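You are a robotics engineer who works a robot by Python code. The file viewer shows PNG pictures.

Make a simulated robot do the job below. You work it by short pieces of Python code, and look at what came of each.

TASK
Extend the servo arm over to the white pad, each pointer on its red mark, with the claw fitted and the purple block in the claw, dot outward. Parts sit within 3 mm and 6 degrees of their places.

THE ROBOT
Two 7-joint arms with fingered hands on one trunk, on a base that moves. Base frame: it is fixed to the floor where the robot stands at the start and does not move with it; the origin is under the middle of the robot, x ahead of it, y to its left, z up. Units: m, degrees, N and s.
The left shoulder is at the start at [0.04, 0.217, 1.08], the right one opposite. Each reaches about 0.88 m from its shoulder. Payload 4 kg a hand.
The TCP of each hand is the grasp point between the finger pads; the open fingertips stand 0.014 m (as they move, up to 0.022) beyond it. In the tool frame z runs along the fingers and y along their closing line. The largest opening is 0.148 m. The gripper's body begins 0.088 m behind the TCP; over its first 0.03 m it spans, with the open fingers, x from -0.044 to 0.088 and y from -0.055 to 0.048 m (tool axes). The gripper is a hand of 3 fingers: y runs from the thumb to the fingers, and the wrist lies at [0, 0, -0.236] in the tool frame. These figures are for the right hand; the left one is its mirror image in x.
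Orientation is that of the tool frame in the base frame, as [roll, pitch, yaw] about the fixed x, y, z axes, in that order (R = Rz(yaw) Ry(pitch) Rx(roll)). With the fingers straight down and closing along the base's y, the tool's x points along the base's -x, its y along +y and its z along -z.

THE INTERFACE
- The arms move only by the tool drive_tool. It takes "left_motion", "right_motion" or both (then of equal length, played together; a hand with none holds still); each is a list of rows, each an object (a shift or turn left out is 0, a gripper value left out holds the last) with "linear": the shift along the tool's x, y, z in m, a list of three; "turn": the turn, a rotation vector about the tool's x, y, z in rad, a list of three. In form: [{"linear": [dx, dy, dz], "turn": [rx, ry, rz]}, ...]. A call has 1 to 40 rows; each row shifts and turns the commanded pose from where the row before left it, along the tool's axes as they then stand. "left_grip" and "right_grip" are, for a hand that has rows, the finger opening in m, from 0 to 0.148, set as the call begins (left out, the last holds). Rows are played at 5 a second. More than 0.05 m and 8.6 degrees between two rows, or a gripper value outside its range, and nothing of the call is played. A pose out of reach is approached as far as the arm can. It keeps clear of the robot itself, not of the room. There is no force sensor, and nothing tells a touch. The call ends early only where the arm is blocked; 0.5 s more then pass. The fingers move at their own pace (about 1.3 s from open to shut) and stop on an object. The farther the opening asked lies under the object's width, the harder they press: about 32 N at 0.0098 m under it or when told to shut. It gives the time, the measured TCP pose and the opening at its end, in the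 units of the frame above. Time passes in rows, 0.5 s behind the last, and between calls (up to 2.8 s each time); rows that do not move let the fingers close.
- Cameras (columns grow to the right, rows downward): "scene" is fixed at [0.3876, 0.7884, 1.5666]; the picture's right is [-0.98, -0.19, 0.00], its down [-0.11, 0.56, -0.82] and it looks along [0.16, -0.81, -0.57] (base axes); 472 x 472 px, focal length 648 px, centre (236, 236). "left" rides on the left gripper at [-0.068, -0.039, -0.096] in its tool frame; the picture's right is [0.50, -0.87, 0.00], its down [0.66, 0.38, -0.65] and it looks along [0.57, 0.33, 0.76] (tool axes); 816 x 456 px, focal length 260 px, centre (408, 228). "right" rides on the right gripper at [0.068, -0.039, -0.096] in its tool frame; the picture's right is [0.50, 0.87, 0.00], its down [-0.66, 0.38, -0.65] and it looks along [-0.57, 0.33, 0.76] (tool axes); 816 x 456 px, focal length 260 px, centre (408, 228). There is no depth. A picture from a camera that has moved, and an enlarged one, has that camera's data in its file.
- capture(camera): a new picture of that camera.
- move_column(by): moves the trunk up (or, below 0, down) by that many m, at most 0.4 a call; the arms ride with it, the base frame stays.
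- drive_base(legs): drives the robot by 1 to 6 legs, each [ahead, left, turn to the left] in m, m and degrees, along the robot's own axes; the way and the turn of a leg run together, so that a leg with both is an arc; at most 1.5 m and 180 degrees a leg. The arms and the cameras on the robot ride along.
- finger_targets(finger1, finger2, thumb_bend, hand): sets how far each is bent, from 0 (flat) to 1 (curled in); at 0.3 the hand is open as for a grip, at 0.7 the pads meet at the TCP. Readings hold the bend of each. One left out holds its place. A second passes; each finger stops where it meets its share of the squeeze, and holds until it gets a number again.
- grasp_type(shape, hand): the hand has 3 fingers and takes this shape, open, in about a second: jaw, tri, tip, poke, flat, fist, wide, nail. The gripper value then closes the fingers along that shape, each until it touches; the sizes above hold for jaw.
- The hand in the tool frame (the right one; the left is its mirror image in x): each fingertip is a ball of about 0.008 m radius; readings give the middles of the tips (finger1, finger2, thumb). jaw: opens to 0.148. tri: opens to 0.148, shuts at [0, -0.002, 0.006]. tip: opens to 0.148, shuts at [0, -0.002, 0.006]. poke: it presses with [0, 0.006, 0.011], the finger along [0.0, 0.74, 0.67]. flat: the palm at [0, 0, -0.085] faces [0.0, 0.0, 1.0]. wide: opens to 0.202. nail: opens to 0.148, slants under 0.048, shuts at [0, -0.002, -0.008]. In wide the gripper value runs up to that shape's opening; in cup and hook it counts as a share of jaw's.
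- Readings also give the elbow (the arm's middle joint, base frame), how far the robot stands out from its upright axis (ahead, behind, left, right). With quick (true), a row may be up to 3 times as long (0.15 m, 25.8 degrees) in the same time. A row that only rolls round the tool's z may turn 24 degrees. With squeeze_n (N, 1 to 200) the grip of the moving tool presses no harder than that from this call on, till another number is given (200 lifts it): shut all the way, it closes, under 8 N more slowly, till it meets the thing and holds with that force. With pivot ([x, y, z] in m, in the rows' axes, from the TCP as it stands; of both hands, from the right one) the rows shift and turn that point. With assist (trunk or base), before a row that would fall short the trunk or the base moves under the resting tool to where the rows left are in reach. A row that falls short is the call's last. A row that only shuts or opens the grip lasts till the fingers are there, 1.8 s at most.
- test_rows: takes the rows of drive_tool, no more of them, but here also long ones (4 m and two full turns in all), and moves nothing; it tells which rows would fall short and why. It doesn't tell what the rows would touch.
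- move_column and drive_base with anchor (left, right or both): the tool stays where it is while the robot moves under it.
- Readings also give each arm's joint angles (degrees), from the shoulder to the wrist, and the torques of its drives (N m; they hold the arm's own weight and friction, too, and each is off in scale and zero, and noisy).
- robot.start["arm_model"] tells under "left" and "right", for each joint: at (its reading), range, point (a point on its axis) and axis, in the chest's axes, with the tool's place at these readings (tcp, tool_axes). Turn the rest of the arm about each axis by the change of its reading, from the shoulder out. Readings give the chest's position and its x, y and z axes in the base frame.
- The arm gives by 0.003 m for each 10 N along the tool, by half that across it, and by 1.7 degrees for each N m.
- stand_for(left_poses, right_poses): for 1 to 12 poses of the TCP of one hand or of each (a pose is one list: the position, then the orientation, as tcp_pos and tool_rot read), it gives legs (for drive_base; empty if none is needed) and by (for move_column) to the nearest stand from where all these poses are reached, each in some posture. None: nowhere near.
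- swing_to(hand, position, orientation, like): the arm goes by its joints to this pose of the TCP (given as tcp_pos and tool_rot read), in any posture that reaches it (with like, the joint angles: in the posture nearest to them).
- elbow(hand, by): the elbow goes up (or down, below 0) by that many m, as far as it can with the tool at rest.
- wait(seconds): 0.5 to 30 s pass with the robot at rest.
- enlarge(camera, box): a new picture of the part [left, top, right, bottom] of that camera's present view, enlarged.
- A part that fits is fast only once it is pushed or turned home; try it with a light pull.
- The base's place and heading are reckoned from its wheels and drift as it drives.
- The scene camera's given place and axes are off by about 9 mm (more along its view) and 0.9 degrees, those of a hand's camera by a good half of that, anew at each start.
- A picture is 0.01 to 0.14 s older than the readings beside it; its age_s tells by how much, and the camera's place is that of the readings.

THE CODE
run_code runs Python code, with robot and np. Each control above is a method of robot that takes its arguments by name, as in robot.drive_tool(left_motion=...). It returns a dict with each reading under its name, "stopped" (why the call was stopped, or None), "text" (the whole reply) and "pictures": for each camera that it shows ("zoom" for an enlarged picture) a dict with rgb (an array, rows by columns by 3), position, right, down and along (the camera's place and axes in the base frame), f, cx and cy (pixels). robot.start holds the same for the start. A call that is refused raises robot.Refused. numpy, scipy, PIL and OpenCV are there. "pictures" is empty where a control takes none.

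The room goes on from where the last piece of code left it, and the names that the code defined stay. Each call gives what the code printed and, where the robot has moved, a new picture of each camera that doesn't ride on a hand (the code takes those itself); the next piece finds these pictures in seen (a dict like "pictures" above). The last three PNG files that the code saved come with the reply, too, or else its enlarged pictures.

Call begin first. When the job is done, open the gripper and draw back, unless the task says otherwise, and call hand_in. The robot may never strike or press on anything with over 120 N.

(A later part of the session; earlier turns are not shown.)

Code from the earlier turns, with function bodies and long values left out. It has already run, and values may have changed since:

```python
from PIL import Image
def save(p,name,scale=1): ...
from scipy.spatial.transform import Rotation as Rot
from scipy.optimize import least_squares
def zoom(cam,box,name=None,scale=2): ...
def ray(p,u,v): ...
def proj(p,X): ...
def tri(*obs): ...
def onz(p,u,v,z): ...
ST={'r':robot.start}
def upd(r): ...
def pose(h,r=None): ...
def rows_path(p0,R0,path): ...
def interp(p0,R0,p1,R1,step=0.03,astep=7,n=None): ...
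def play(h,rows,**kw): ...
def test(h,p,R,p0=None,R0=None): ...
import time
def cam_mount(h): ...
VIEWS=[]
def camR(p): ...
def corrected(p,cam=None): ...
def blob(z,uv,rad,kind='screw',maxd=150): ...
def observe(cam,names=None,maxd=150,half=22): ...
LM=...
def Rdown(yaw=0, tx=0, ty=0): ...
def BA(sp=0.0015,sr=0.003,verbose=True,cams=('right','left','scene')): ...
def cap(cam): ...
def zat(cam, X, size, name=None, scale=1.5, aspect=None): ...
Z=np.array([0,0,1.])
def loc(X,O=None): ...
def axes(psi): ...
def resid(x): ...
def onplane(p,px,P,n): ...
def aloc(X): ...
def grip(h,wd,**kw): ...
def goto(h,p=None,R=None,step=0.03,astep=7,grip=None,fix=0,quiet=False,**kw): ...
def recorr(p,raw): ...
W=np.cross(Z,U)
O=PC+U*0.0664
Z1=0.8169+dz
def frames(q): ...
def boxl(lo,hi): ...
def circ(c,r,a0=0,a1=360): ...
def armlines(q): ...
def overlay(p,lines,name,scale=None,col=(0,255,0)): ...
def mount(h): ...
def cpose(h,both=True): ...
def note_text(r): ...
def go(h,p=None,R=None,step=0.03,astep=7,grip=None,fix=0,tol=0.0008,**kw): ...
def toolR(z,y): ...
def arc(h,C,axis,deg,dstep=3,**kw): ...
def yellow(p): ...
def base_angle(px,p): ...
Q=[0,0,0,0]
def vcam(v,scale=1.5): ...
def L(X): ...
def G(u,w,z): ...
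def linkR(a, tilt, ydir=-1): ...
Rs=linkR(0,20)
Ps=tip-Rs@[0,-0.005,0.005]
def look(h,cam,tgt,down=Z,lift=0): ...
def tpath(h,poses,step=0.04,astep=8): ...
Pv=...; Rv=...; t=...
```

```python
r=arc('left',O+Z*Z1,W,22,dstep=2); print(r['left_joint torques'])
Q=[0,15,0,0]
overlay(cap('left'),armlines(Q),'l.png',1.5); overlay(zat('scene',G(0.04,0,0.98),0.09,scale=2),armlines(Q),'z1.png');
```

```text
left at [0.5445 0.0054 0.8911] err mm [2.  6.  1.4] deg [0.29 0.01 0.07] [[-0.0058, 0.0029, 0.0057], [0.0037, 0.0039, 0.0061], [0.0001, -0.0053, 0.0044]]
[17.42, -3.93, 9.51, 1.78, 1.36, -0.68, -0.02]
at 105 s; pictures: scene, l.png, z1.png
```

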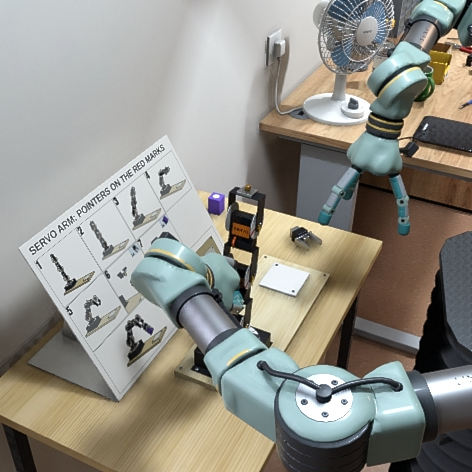

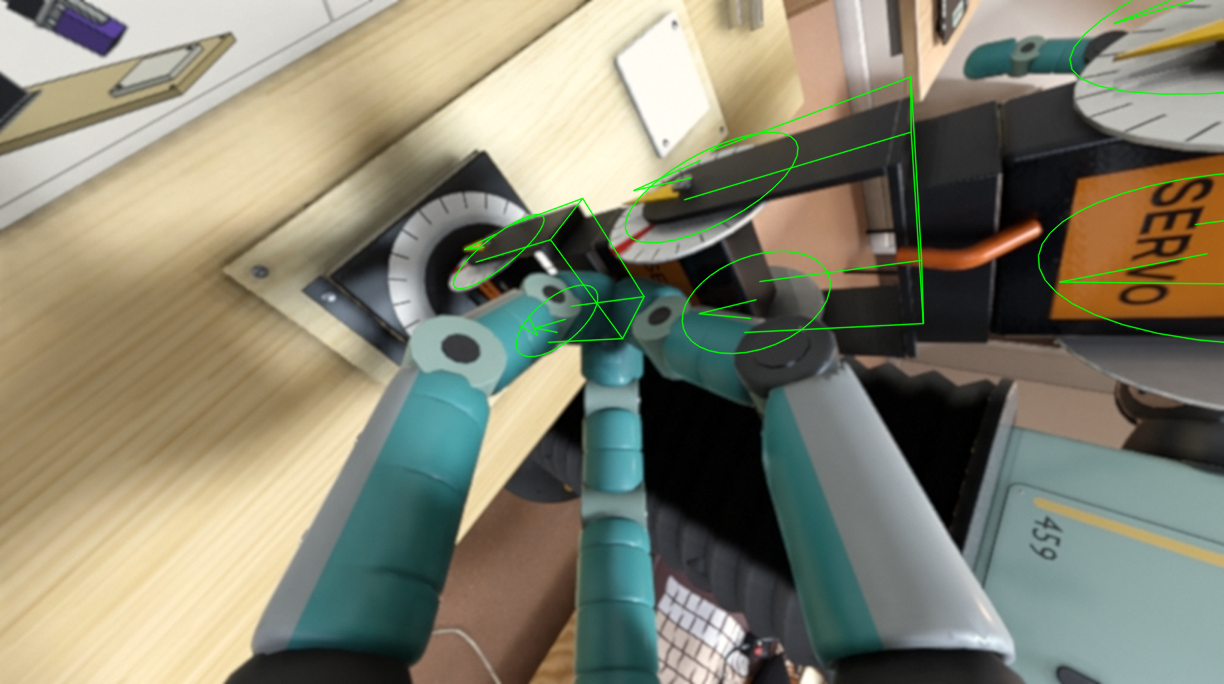

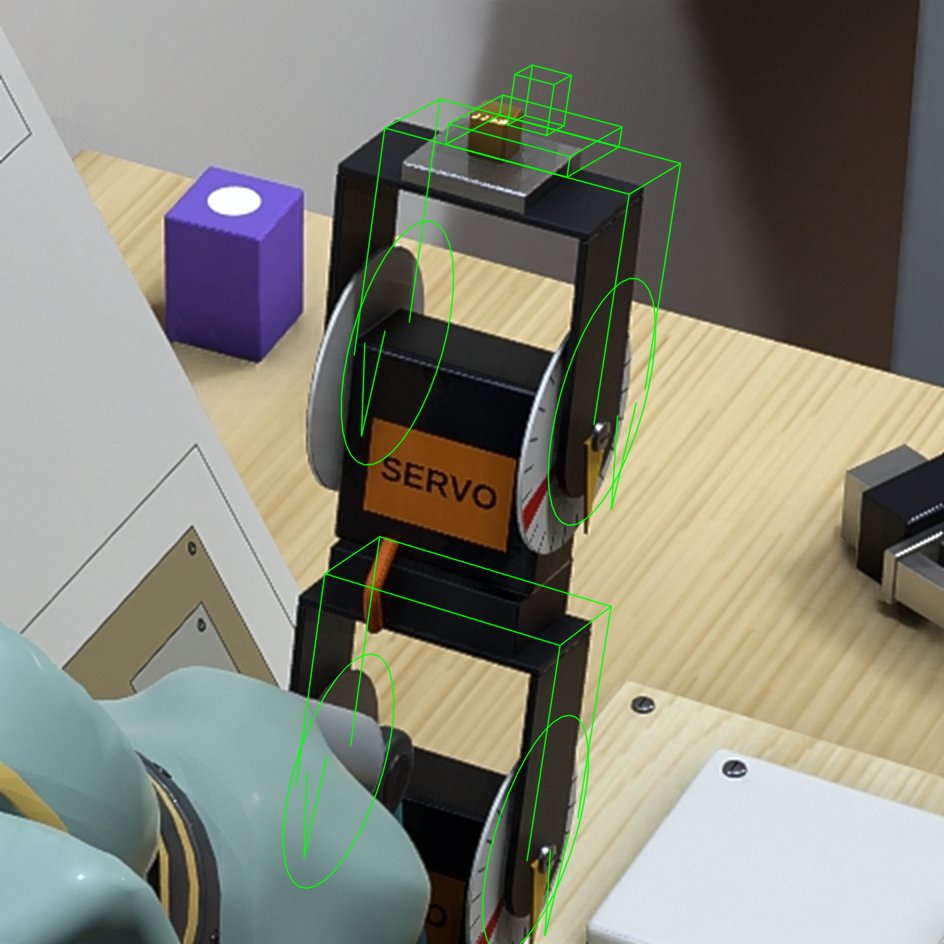

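```python
from scipy.ndimage import map_coordinates, gaussian_filter
from scipy.optimize import minimize
def samp(lines,ds=0.002):
    P=[];T=[]
    for l in lines:
        for a,b in zip(l[:-1],l[1:]):
            n=max(1,int(round(np.linalg.norm(b-a)/ds))); t=(np.arange(n)+.5)/n
            P.append(a+(b-a)*t[:,None]); T.append(np.tile((b-a)/np.linalg.norm(b-a),(n,1)))
    return np.vstack(P),np.vstack(T)
def grads(p,sig):
    g=np.sqrt(p['rgb'].astype(float)/255)
    return [gaussian_filter(g,(sig,sig,0),order=o)*sig for o in((0,1,0),(1,0,0))]
def escore(p,Gr,P,T):
    q=dict(p);q['scale']=1; a=proj(q,P); b=proj(q,P+T*1e-4); t=b-a; t/=np.linalg.norm(t,axis=1)[:,None]+1e-12
    ok=(P-p['position'])@p['along']>0.02
    c=[a[:,1]-.5,a[:,0]-.5]; s=0
    for k in range(3):
        s=s+(-t[:,1]*map_coordinates(Gr[0][...,k],c,order=1)+t[:,0]*map_coordinates(Gr[1][...,k],c,order=1))**2
    return np.sum(np.minimum(np.sqrt(s),0.12)*ok)
def efit(pics,fn,x0,steps,sigs=(4,2,1.2),grid=4):
    x=np.array(x0,float); steps=np.array(steps,float); idx=np.nonzero(steps)[0]
    for j,sig in enumerate(sigs):
        Gs=[grads(p,sig) for p in pics]
        def f(y):
            P,T=samp(fn(y)); return -sum(escore(p,g,P,T) for p,g in zip(pics,Gs))
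        if j==0 and grid:
            for i in idx:
                c=[x+np.eye(len(x))[i]*steps[i]*k for k in range(-grid,grid+1)]; x=min(c,key=f)
        def full(v): y=x.copy(); y[idx]+=v*steps[idx]; return y
        s=minimize(lambda v:f(full(v)),np.zeros(len(idx)),method='Nelder-Mead',options=dict(initial_simplex=np.vstack([np.zeros(len(idx)),np.eye(len(idx))*0.6**j*0.7]),xatol=0.02,fatol=0.02,maxfev=250))
        x=full(s.x)
    return x
ps=zat('scene',G(0.04,0,0.98),0.09,scale=2); pl=cap('left')
t=time.time(); Q=efit([ps,pl],armlines,[0,11,0,0],[0.5,1,1,1]); print(Q,time.time()-t)
overlay(ps,armlines(Q),'z1.png')
r=arc('left',O+Z*Z1,W,20,dstep=2); print(r['left_joint torques'])
ps=zat('scene',G(0.08,0,0.98),0.09,scale=2); pl=cap('left')
Q=efit([ps,pl],armlines,Q+[0,20,0,0],[0.5,1,1,1]); print(Q)
overlay(pl,armlines(Q),'l.png',1.5); overlay(ps,armlines(Q),'z2.png');
```

```text
[-0.5066 10.713  -0.1793 -4.2134] 5.373781681060791
left at [ 0.5372 -0.0219  0.8918] err mm [-0.7 -2.4  0.9] deg [-0.22  0.29  0.25] [[-0.0058, 0.0029, 0.0057], [0.0037, 0.0039, 0.0061], [0.0001, -0.0053, 0.0044]]
[16.35, -1.93, 8.21, 0.13, 0.35, -0.67, -0.05]
[-0.3481 29.241   3.0213 -4.4671]
at 107 s; pictures: scene, z1.png, l.png, z2.png
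```

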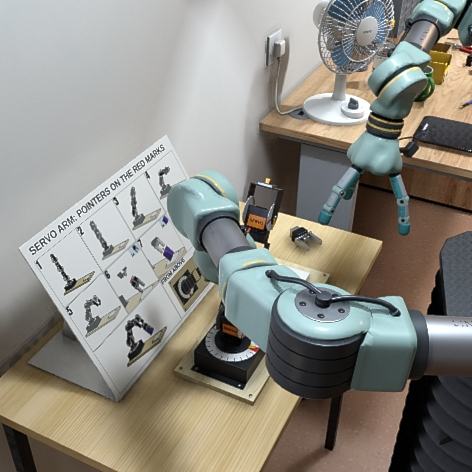

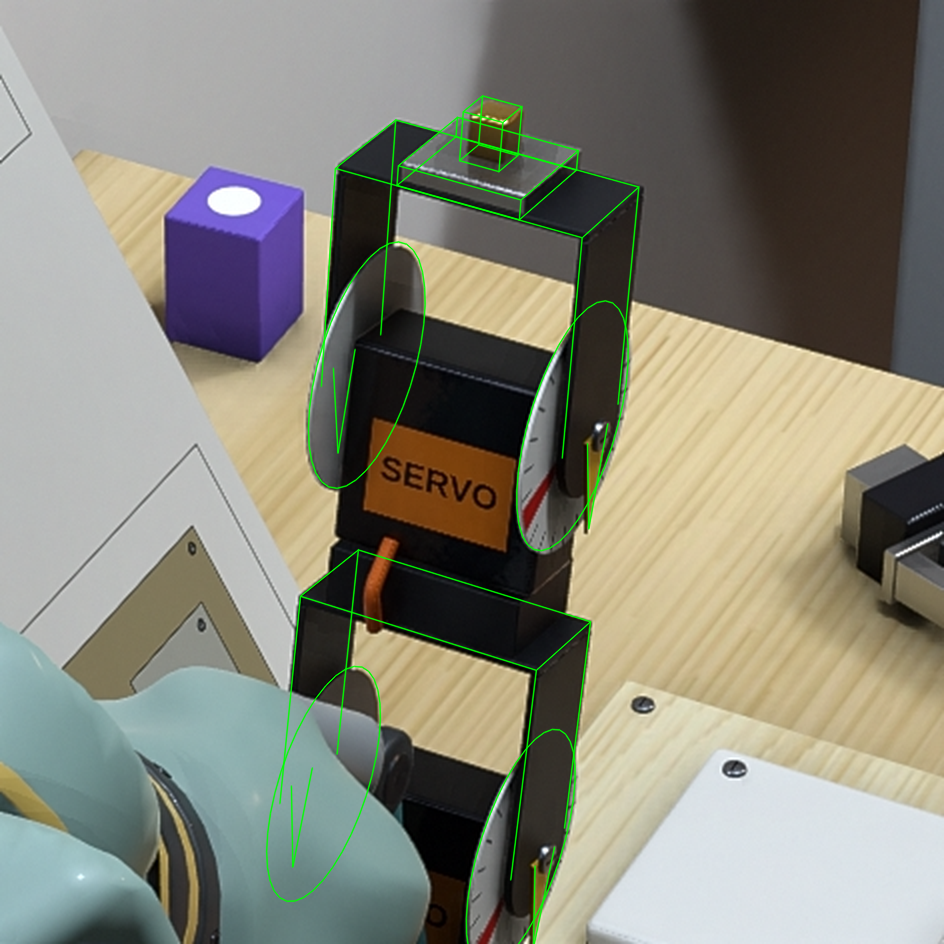

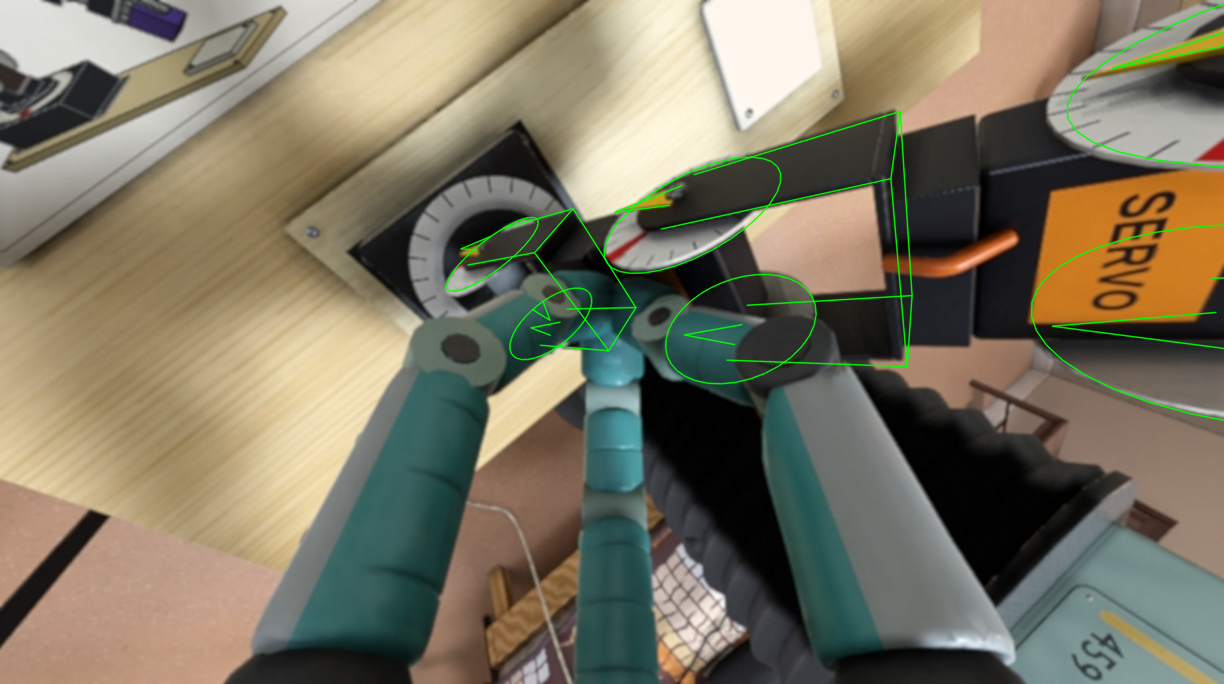

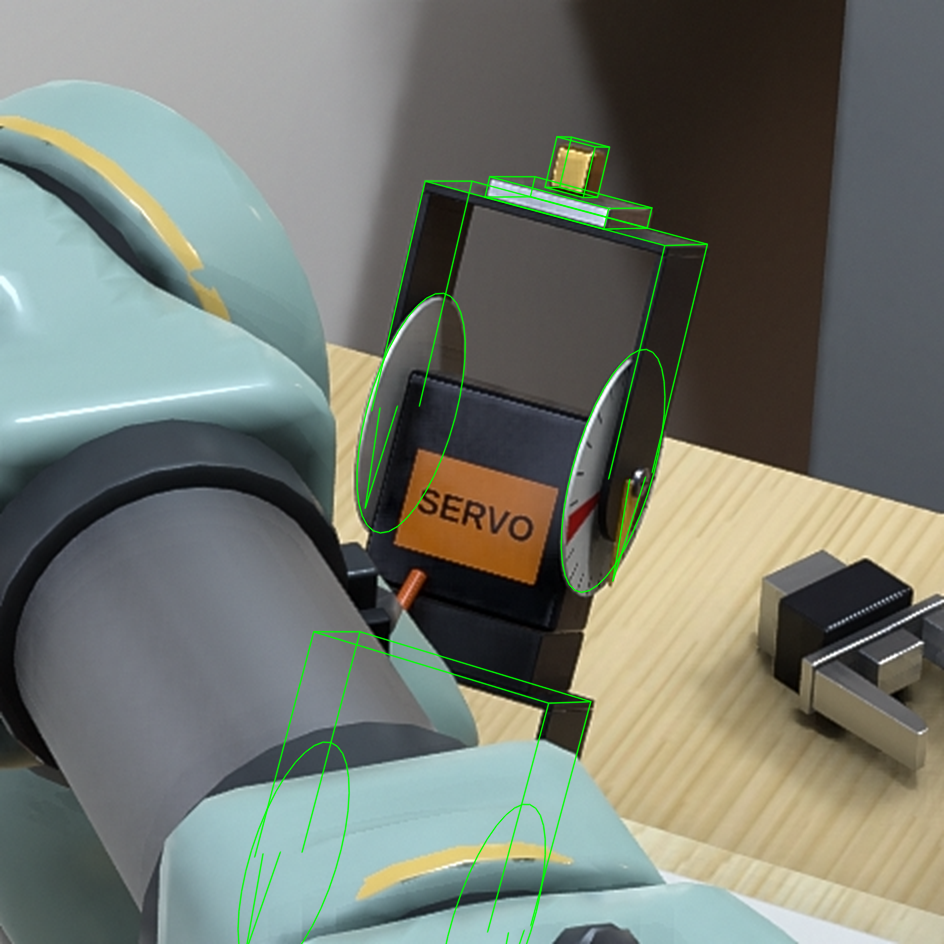

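```python
pr=zat('right',G(0.05,0,0.90),0.10)
Q=efit([ps,pr],armlines,[-0.4,30.5,0,-4.3],[0.5,1,1,1]); print(Q)
overlay(pr,armlines(Q),'z1.png')
F=frames(Q); pl=zat('left',F[2][0]+W*0.022,0.03); overlay(pl,armlines(Q),'z2.png')
pl=zat('left',F[1][0]+W*0.022,0.03); overlay(pl,armlines(Q),'z3.png');
```

```text
[ 0.205  32.651  -1.9776 -3.0738]
at 107 s; pictures: z1.png, z2.png, z3.png
```

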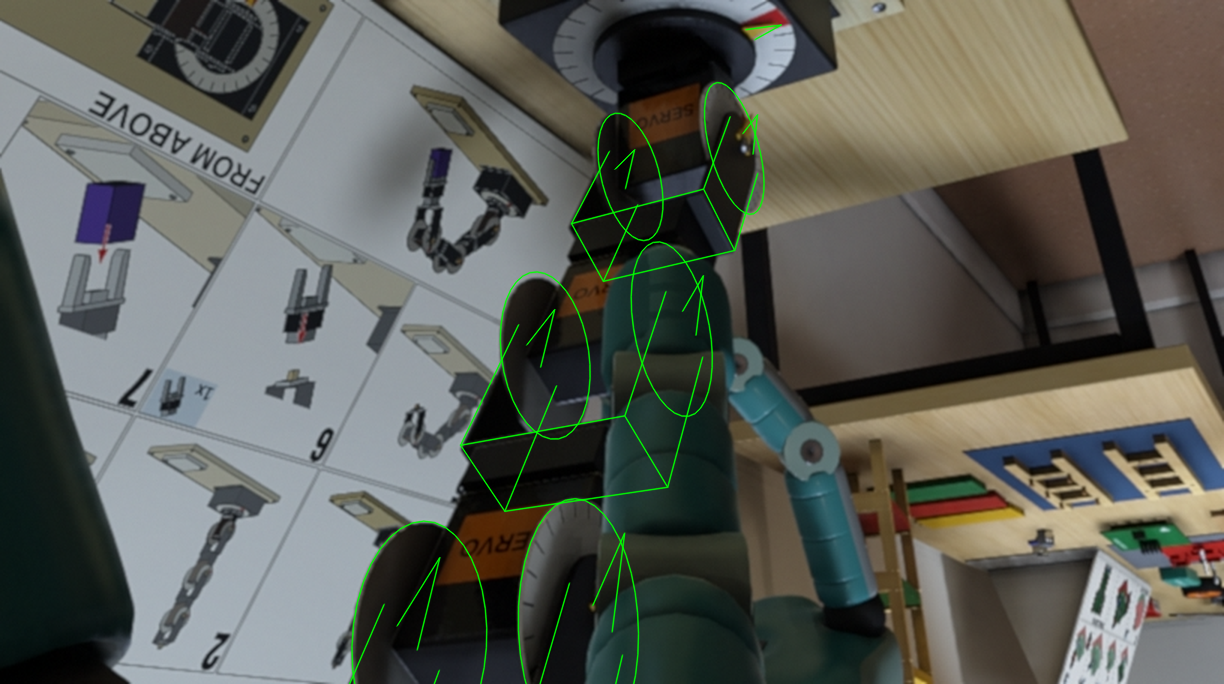

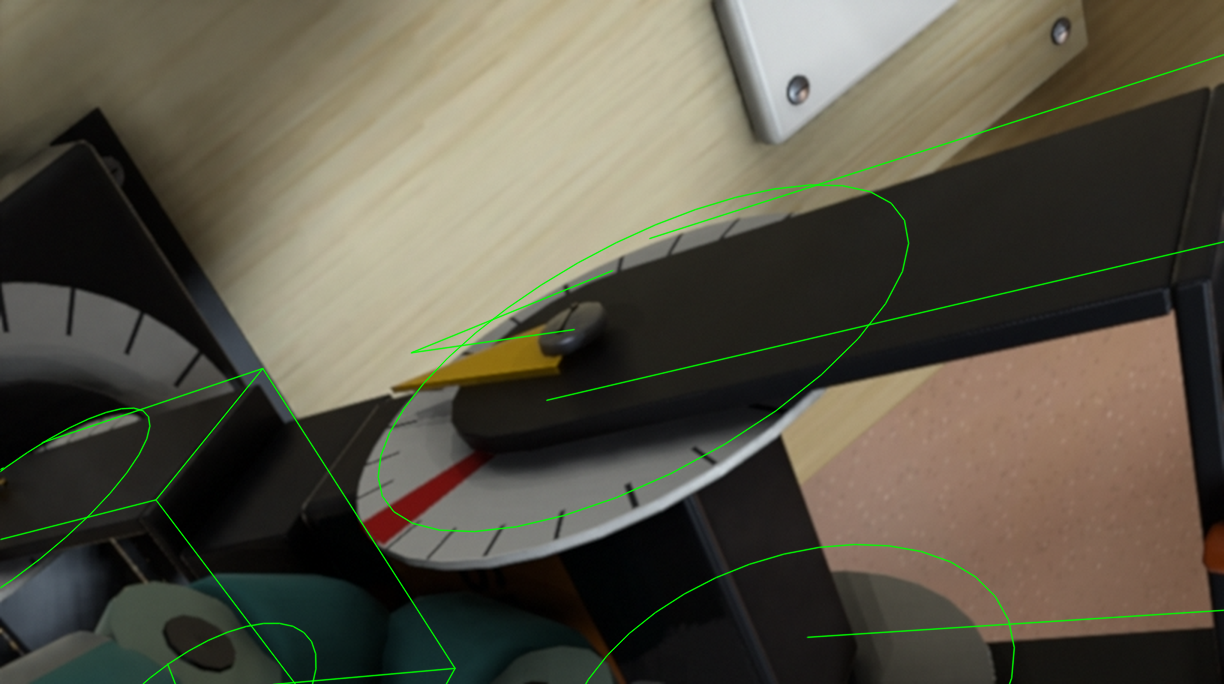

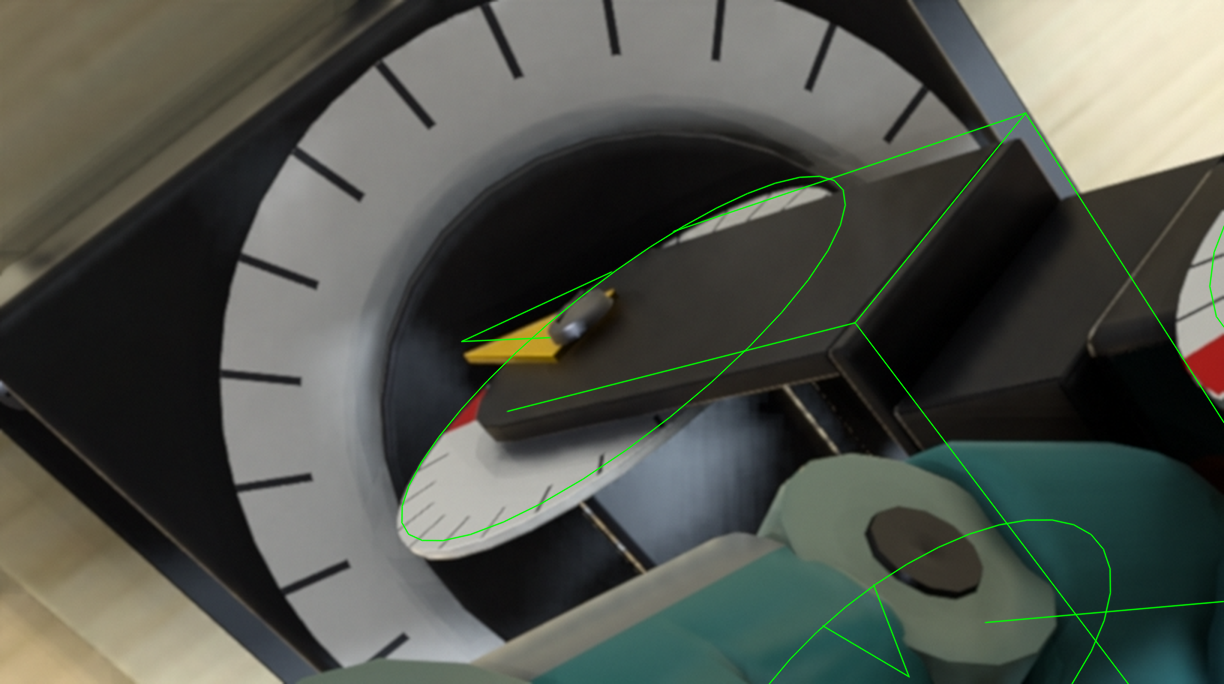

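```python
Q=efit([ps,pr],armlines,[0,31.2,0,-4.3],[0.5,1,0,1]); print(Q)
r=arc('left',O+Z*Z1,W,6.0,dstep=1.5); print(r['left_joint torques'])
p,R=cpose('left'); go('left',p-R[:,2]*0.03,step=0.015)
ps=zat('scene',G(0.11,0,0.97),0.07,scale=2); pr=zat('right',G(0.06,0,0.90),0.10)
Q=efit([ps,pr],armlines,Q+[0,6,0,0],[0.5,1,0,1]); print(Q)
overlay(pr,armlines(Q),'z1.png'); overlay(ps,armlines(Q),'z2.png');overlay(cap('left'),armlines(Q),'l.png',1.5);
```

```text
[ 0.3326 31.8833  0.     -3.9854]
left at [ 0.5353 -0.0298  0.89  ] err mm [ 0.1 -0.6  0.3] deg [-0.18 -0.23 -0.11] [[-0.0058, 0.0029, 0.0057], [0.0037, 0.0039, 0.0061], [0.0001, -0.0053, 0.0044]]
[14.6, -1.67, 7.0, 0.37, 0.71, -0.28, -0.15]
left at [ 0.5364 -0.0226  0.9138] err mm [-1.8 -3.7 -4. ] deg [ 0.02  0.03 -0.05] w 0.0
[-0.0087 38.4362  0.     -4.9774]
at 110 s; pictures: scene, z1.png, z2.png, l.png
```

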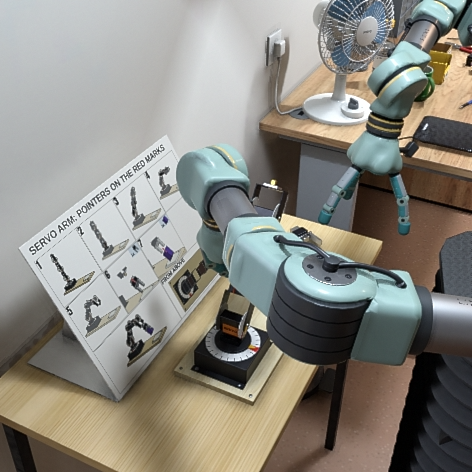

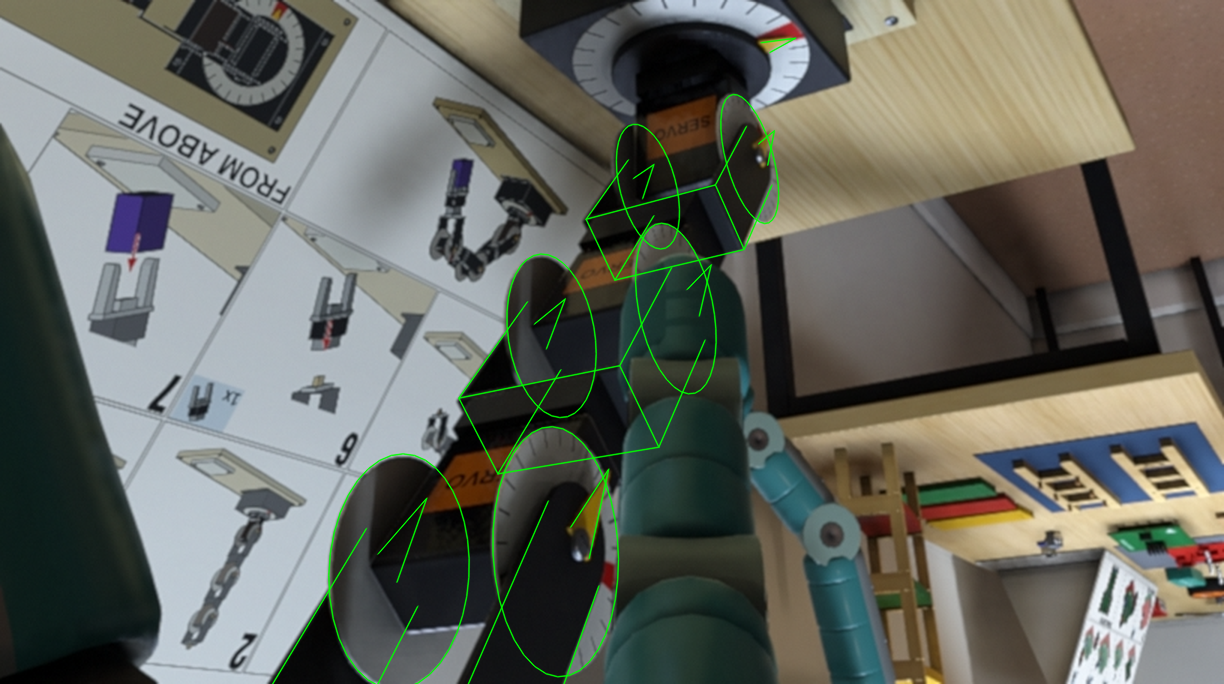

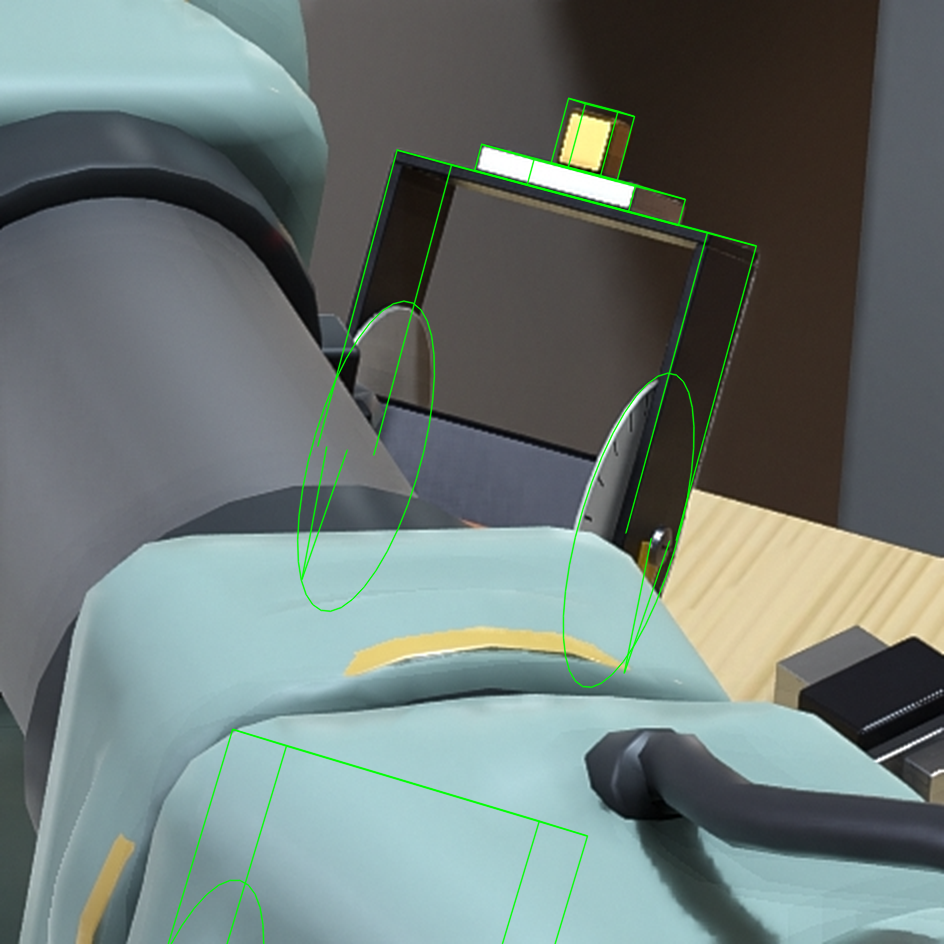

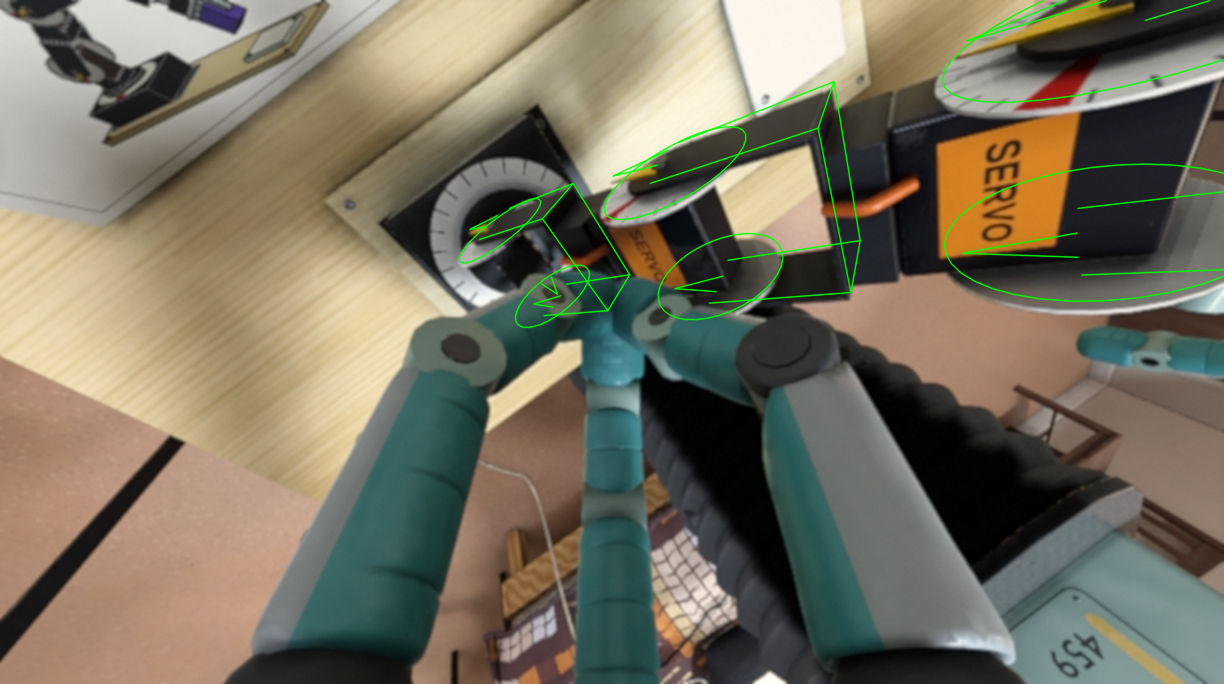

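```python
go('right',[0.33,-0.27,0.92],Rdown(-8,0,-10))
Q=np.array([0,38.2,0,-4.5]); F=frames(Q); Rs=linkR(38.2,10)
tip=F[2][0]+F[2][1]@[-0.0105-0.008-0.004,0,0.066]; Ps=tip-Rs@[0,-0.005,0.005]
go('left',Ps-Rs[:,2]*0.035,Rs); go('left',Ps,Rs,step=0.012,fix=1); print(ST['r']['left_joint torques'])
r=arc('left',F[2][0],W,14,dstep=1.5); print(r['left_joint torques'])
pr=zat('right',G(0.08,0,0.91),0.11); ps=zat('scene',G(0.13,0,0.96),0.07,scale=2)
Q=efit([pr,ps],armlines,Q+[0,0,8,0],[0.3,1,1.5,1]); print(Q)
overlay(pr,armlines(Q),'z1.png'); overlay(ps,armlines(Q),'z2.png');overlay(cap('left'),armlines(Q),'l.png',1.5);
```

```text
right at [ 0.3359 -0.2639  0.9211] err mm [5.9 6.1 1.1] deg [ 0.65 -0.01  2.88] w 0.1477
  TEXT: ['right hand out of reach, approached as far as the arm can: row 4 (row 4: joint 4 at its end (1 is at the shoulder); short by 0.009 m and 3.0 degrees)', "right joints allow a turn about the tool's z of: [20.0, -320.0]"]
left at [ 0.5289 -0.0549  0.9883] err mm [0.5 2.  2.6] deg [ 0.34  0.23 -0.01] w 0.0
left at [ 0.5213 -0.079   0.9595] err mm [-1.1  0.3 -0. ] deg [-0.14  0.17 -0.08] w 0.0
[16.84, 0.24, 9.49, 0.02, 0.38, -0.42, -0.08]
left at [ 0.5167 -0.0928  0.9554] err mm [-0.7  1.3  1.7] deg [-0.29 -0.11  0.1 ] [[-0.0058, 0.0029, 0.0057], [0.0037, 0.0039, 0.0061], [0.0001, -0.0053, 0.0044]]
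[15.74, -0.94, 7.54, -0.2, 0.05, -0.56, -0.1]
[-0.3179 39.9501  6.489  -5.4758]
at 117 s; pictures: scene, z1.png, z2.png, l.png
```

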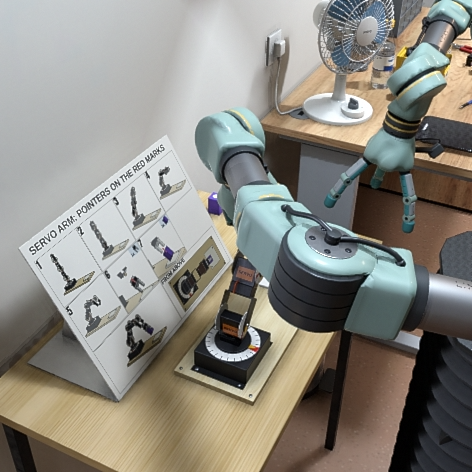

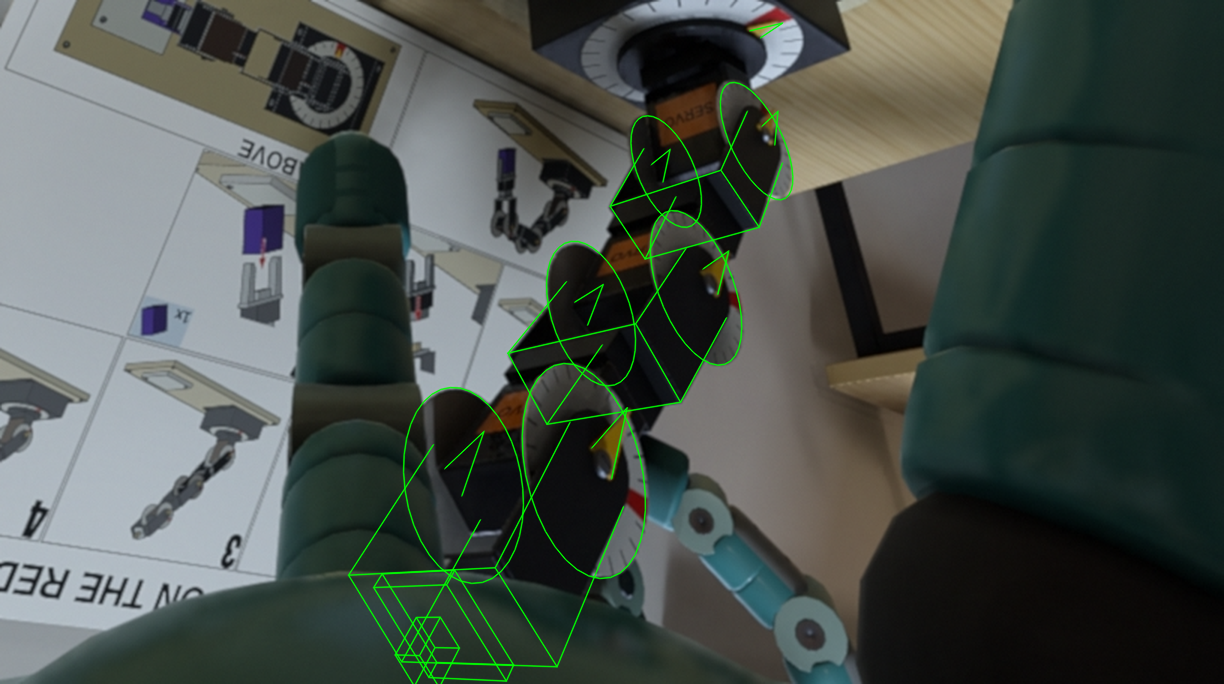

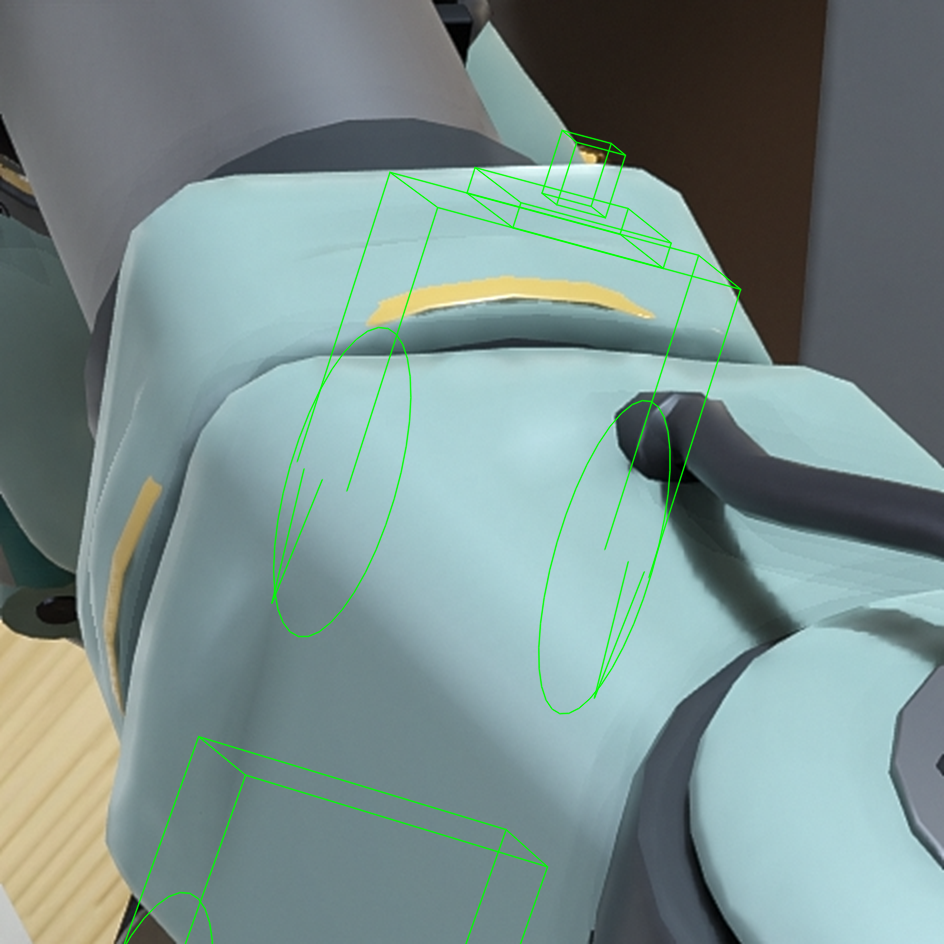

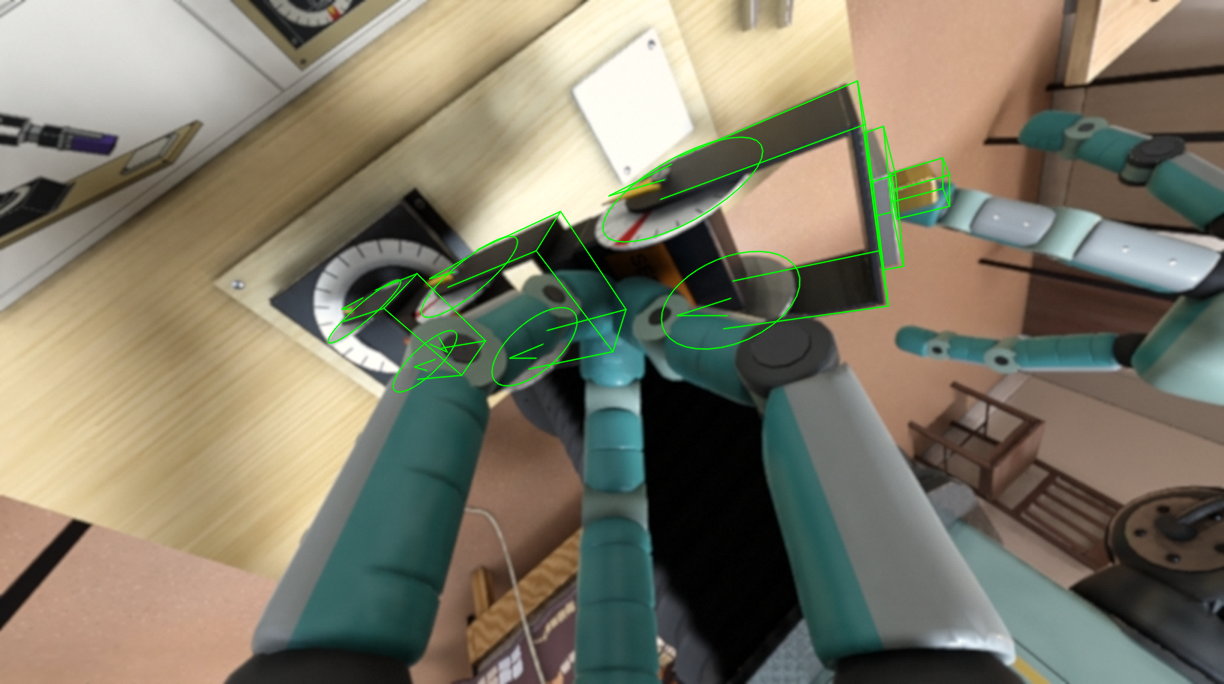

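```python
DELTA={}
_corrected=corrected
def corrected2(p,cam=None):
    cam=cam or p['cam']; raw=np.array(p['position']); q=_corrected(p,cam)
    if cam in DELTA and np.linalg.norm(DELTA[cam][0]-raw)<1e-6:
        d=DELTA[cam][1]; q=dict(q); q['position']=q['position']+d[:3]; q['right'],q['down'],q['along']=(Rot.from_rotvec(d[3:]).as_matrix()@camR(q)).T
    return q
corrected=corrected2
def refine(cam,names=None,show=None):
    DELTA.pop(cam,None)
    strip=observe(cam,names=names or [k for k in LM if k!='dot'],maxd=45); v=VIEWS.pop(); c=vcam(v,1)
    if show: Image.fromarray(strip).save(show)
    def res(d):
        Rc=Rot.from_rotvec(d[3:]).as_matrix()@camR(c); o=c['position']+d[:3]; e=[]
        for k,m in v['obs'].items():
            Y=Rc.T@(LM[k]-o); e+=list((Y[:2]/Y[2]-m)*Y[2]/np.linalg.norm(Y)*Y[2]/0.0001)
        return np.array(e+list(d[:3]/0.0007)+list(d[3:]/0.002))
    s=least_squares(res,np.zeros(6),loss='soft_l1',x_scale=0.001)
    DELTA[cam]=(v['pos'],s.x); print(cam,'refine n',len(v['obs']),(s.x[:3]*1000).round(1),np.degrees(s.x[3:]).round(2),'res mm',(np.abs(s.fun[:-6]).max()*0.1).round(2) if v['obs'] else None)
refine('right');refine('left');refine('scene')
pr=zat('right',G(0.07,0,0.90),0.09); pl=cap('left')
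print('right only',efit([pr],armlines,Q,[0.3,1,1,1])); print('left only',efit([pl],armlines,Q,[0.3,1,1,1]))
ps=zat('scene',G(0.02,0,0.84),0.05,scale=2)
Q=efit([pr,pl,ps],armlines,Q,[0.3,1,1,1]); print(Q)
overlay(pr,armlines(Q),'z1.png'); overlay(ps,armlines(Q),'z2.png');overlay(pl,armlines(Q),'l.png',1.5);
```

```text
right refine n 5 [-0.9 -0.   0.7] [ 0.07 -0.   -0.  ] res mm 0.02
left refine n 3 [ 0.6 -0.6  0.8] [-0.08 -0.05  0.03] res mm 0.03
scene refine n 2 [-0.1  0.1  0.1] [ 0.   -0.03 -0.03] res mm 0.02
right only [-0.7229 39.319   7.2975 -2.0317]
left only [ 0.003  37.4681 10.4244 -2.0602]
[-0.1124 38.9856  7.6922 -1.8104]
at 117 s; pictures: z1.png, z2.png, l.png
```

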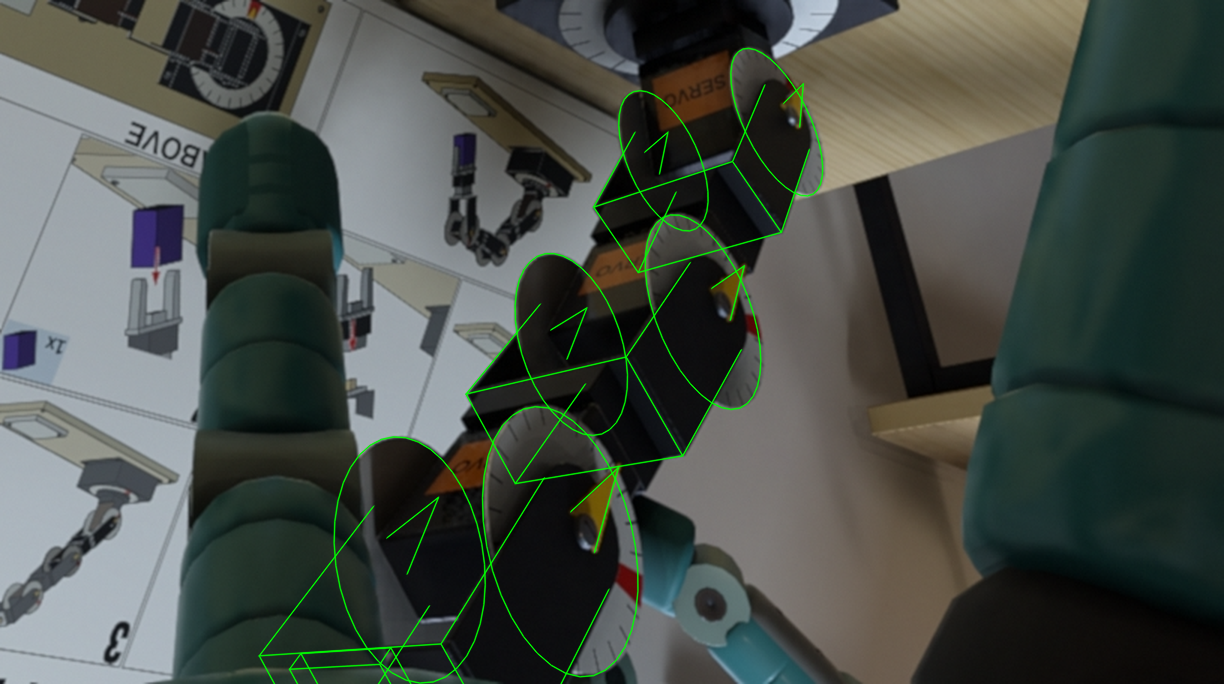

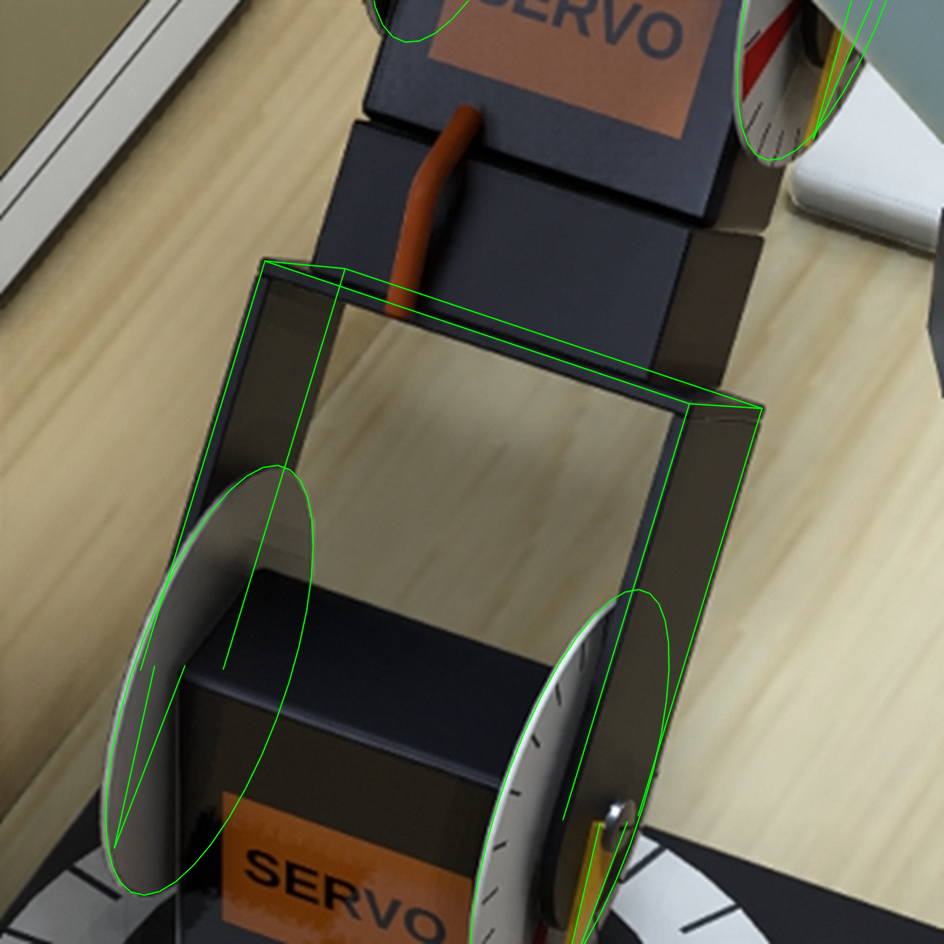

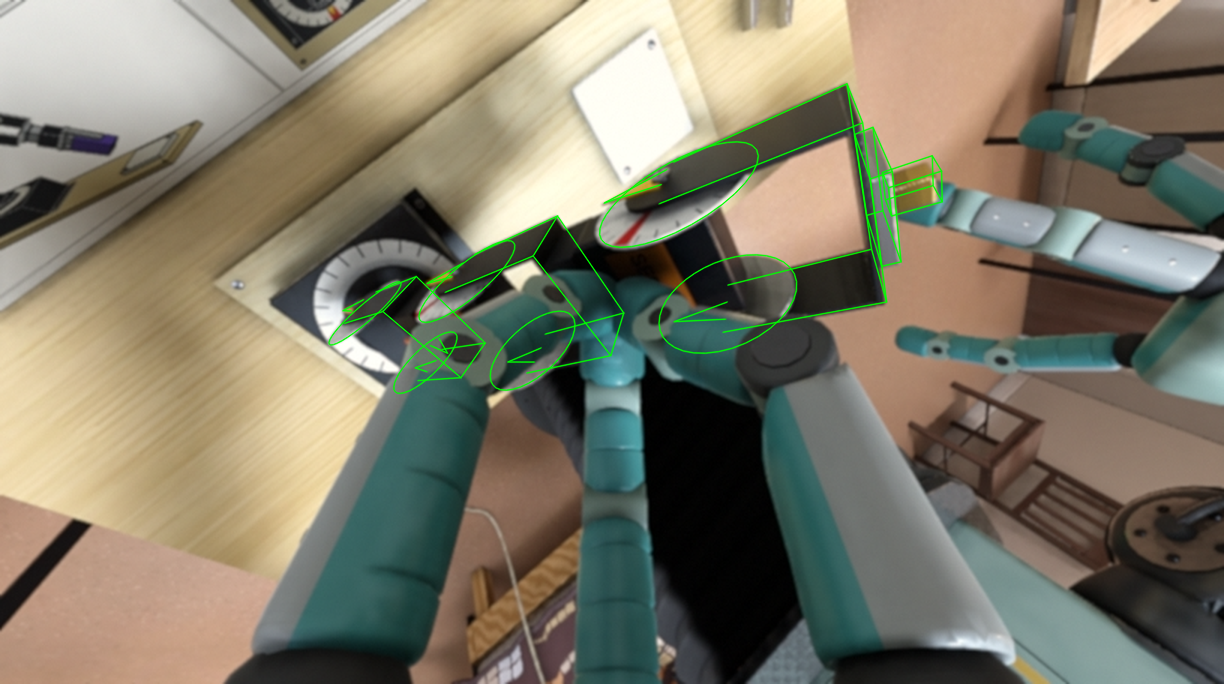

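```python
def measure(Q0,steps=(0.3,1,1,1),cams=('right','left'),ctr=None,size=0.09,grid=4):
    pics=[]
    for c in cams:
        refine(c); pics.append(cap(c) if c=='left' else zat(c,ctr if ctr is not None else G(0.09,0,0.88),size))
    q=efit(pics,armlines,Q0,steps,grid=grid); print('Q',q)
    for p,nm in zip(pics,('z1.png','z2.png','z3.png')): overlay(p,armlines(q),nm,1.5)
    return q
F=frames(Q); r=arc('left',F[2][0],W,22,dstep=2); print(r['left_joint torques'],r['left_joint angles'])
Q=measure(Q+[0,0,22,0])
```

```text
left at [ 0.5108 -0.1138  0.94  ] err mm [-0.4 -0.4  0.2] deg [ 0.   -0.18  0.15] [[-0.0058, 0.0029, 0.0057], [0.0037, 0.0039, 0.0061], [0.0001, -0.0053, 0.0044]]
[15.15, 1.33, 5.75, -1.1, -0.01, -0.05, -0.07] [108.7, -4.2, -103.0, 67.3, -92.5, 95.1, -65.5]
right refine n 5 [-1.  -0.2  0.8] [ 0.07  0.   -0.  ] res mm 0.02
left refine n 2 [ 0.6 -0.7 -0. ] [-0.11 -0.07 -0.06] res mm 0.01
Q [ 0.1257 38.998  29.2617 -4.6792]
at 119 s; pictures: scene, z1.png, z2.png
```

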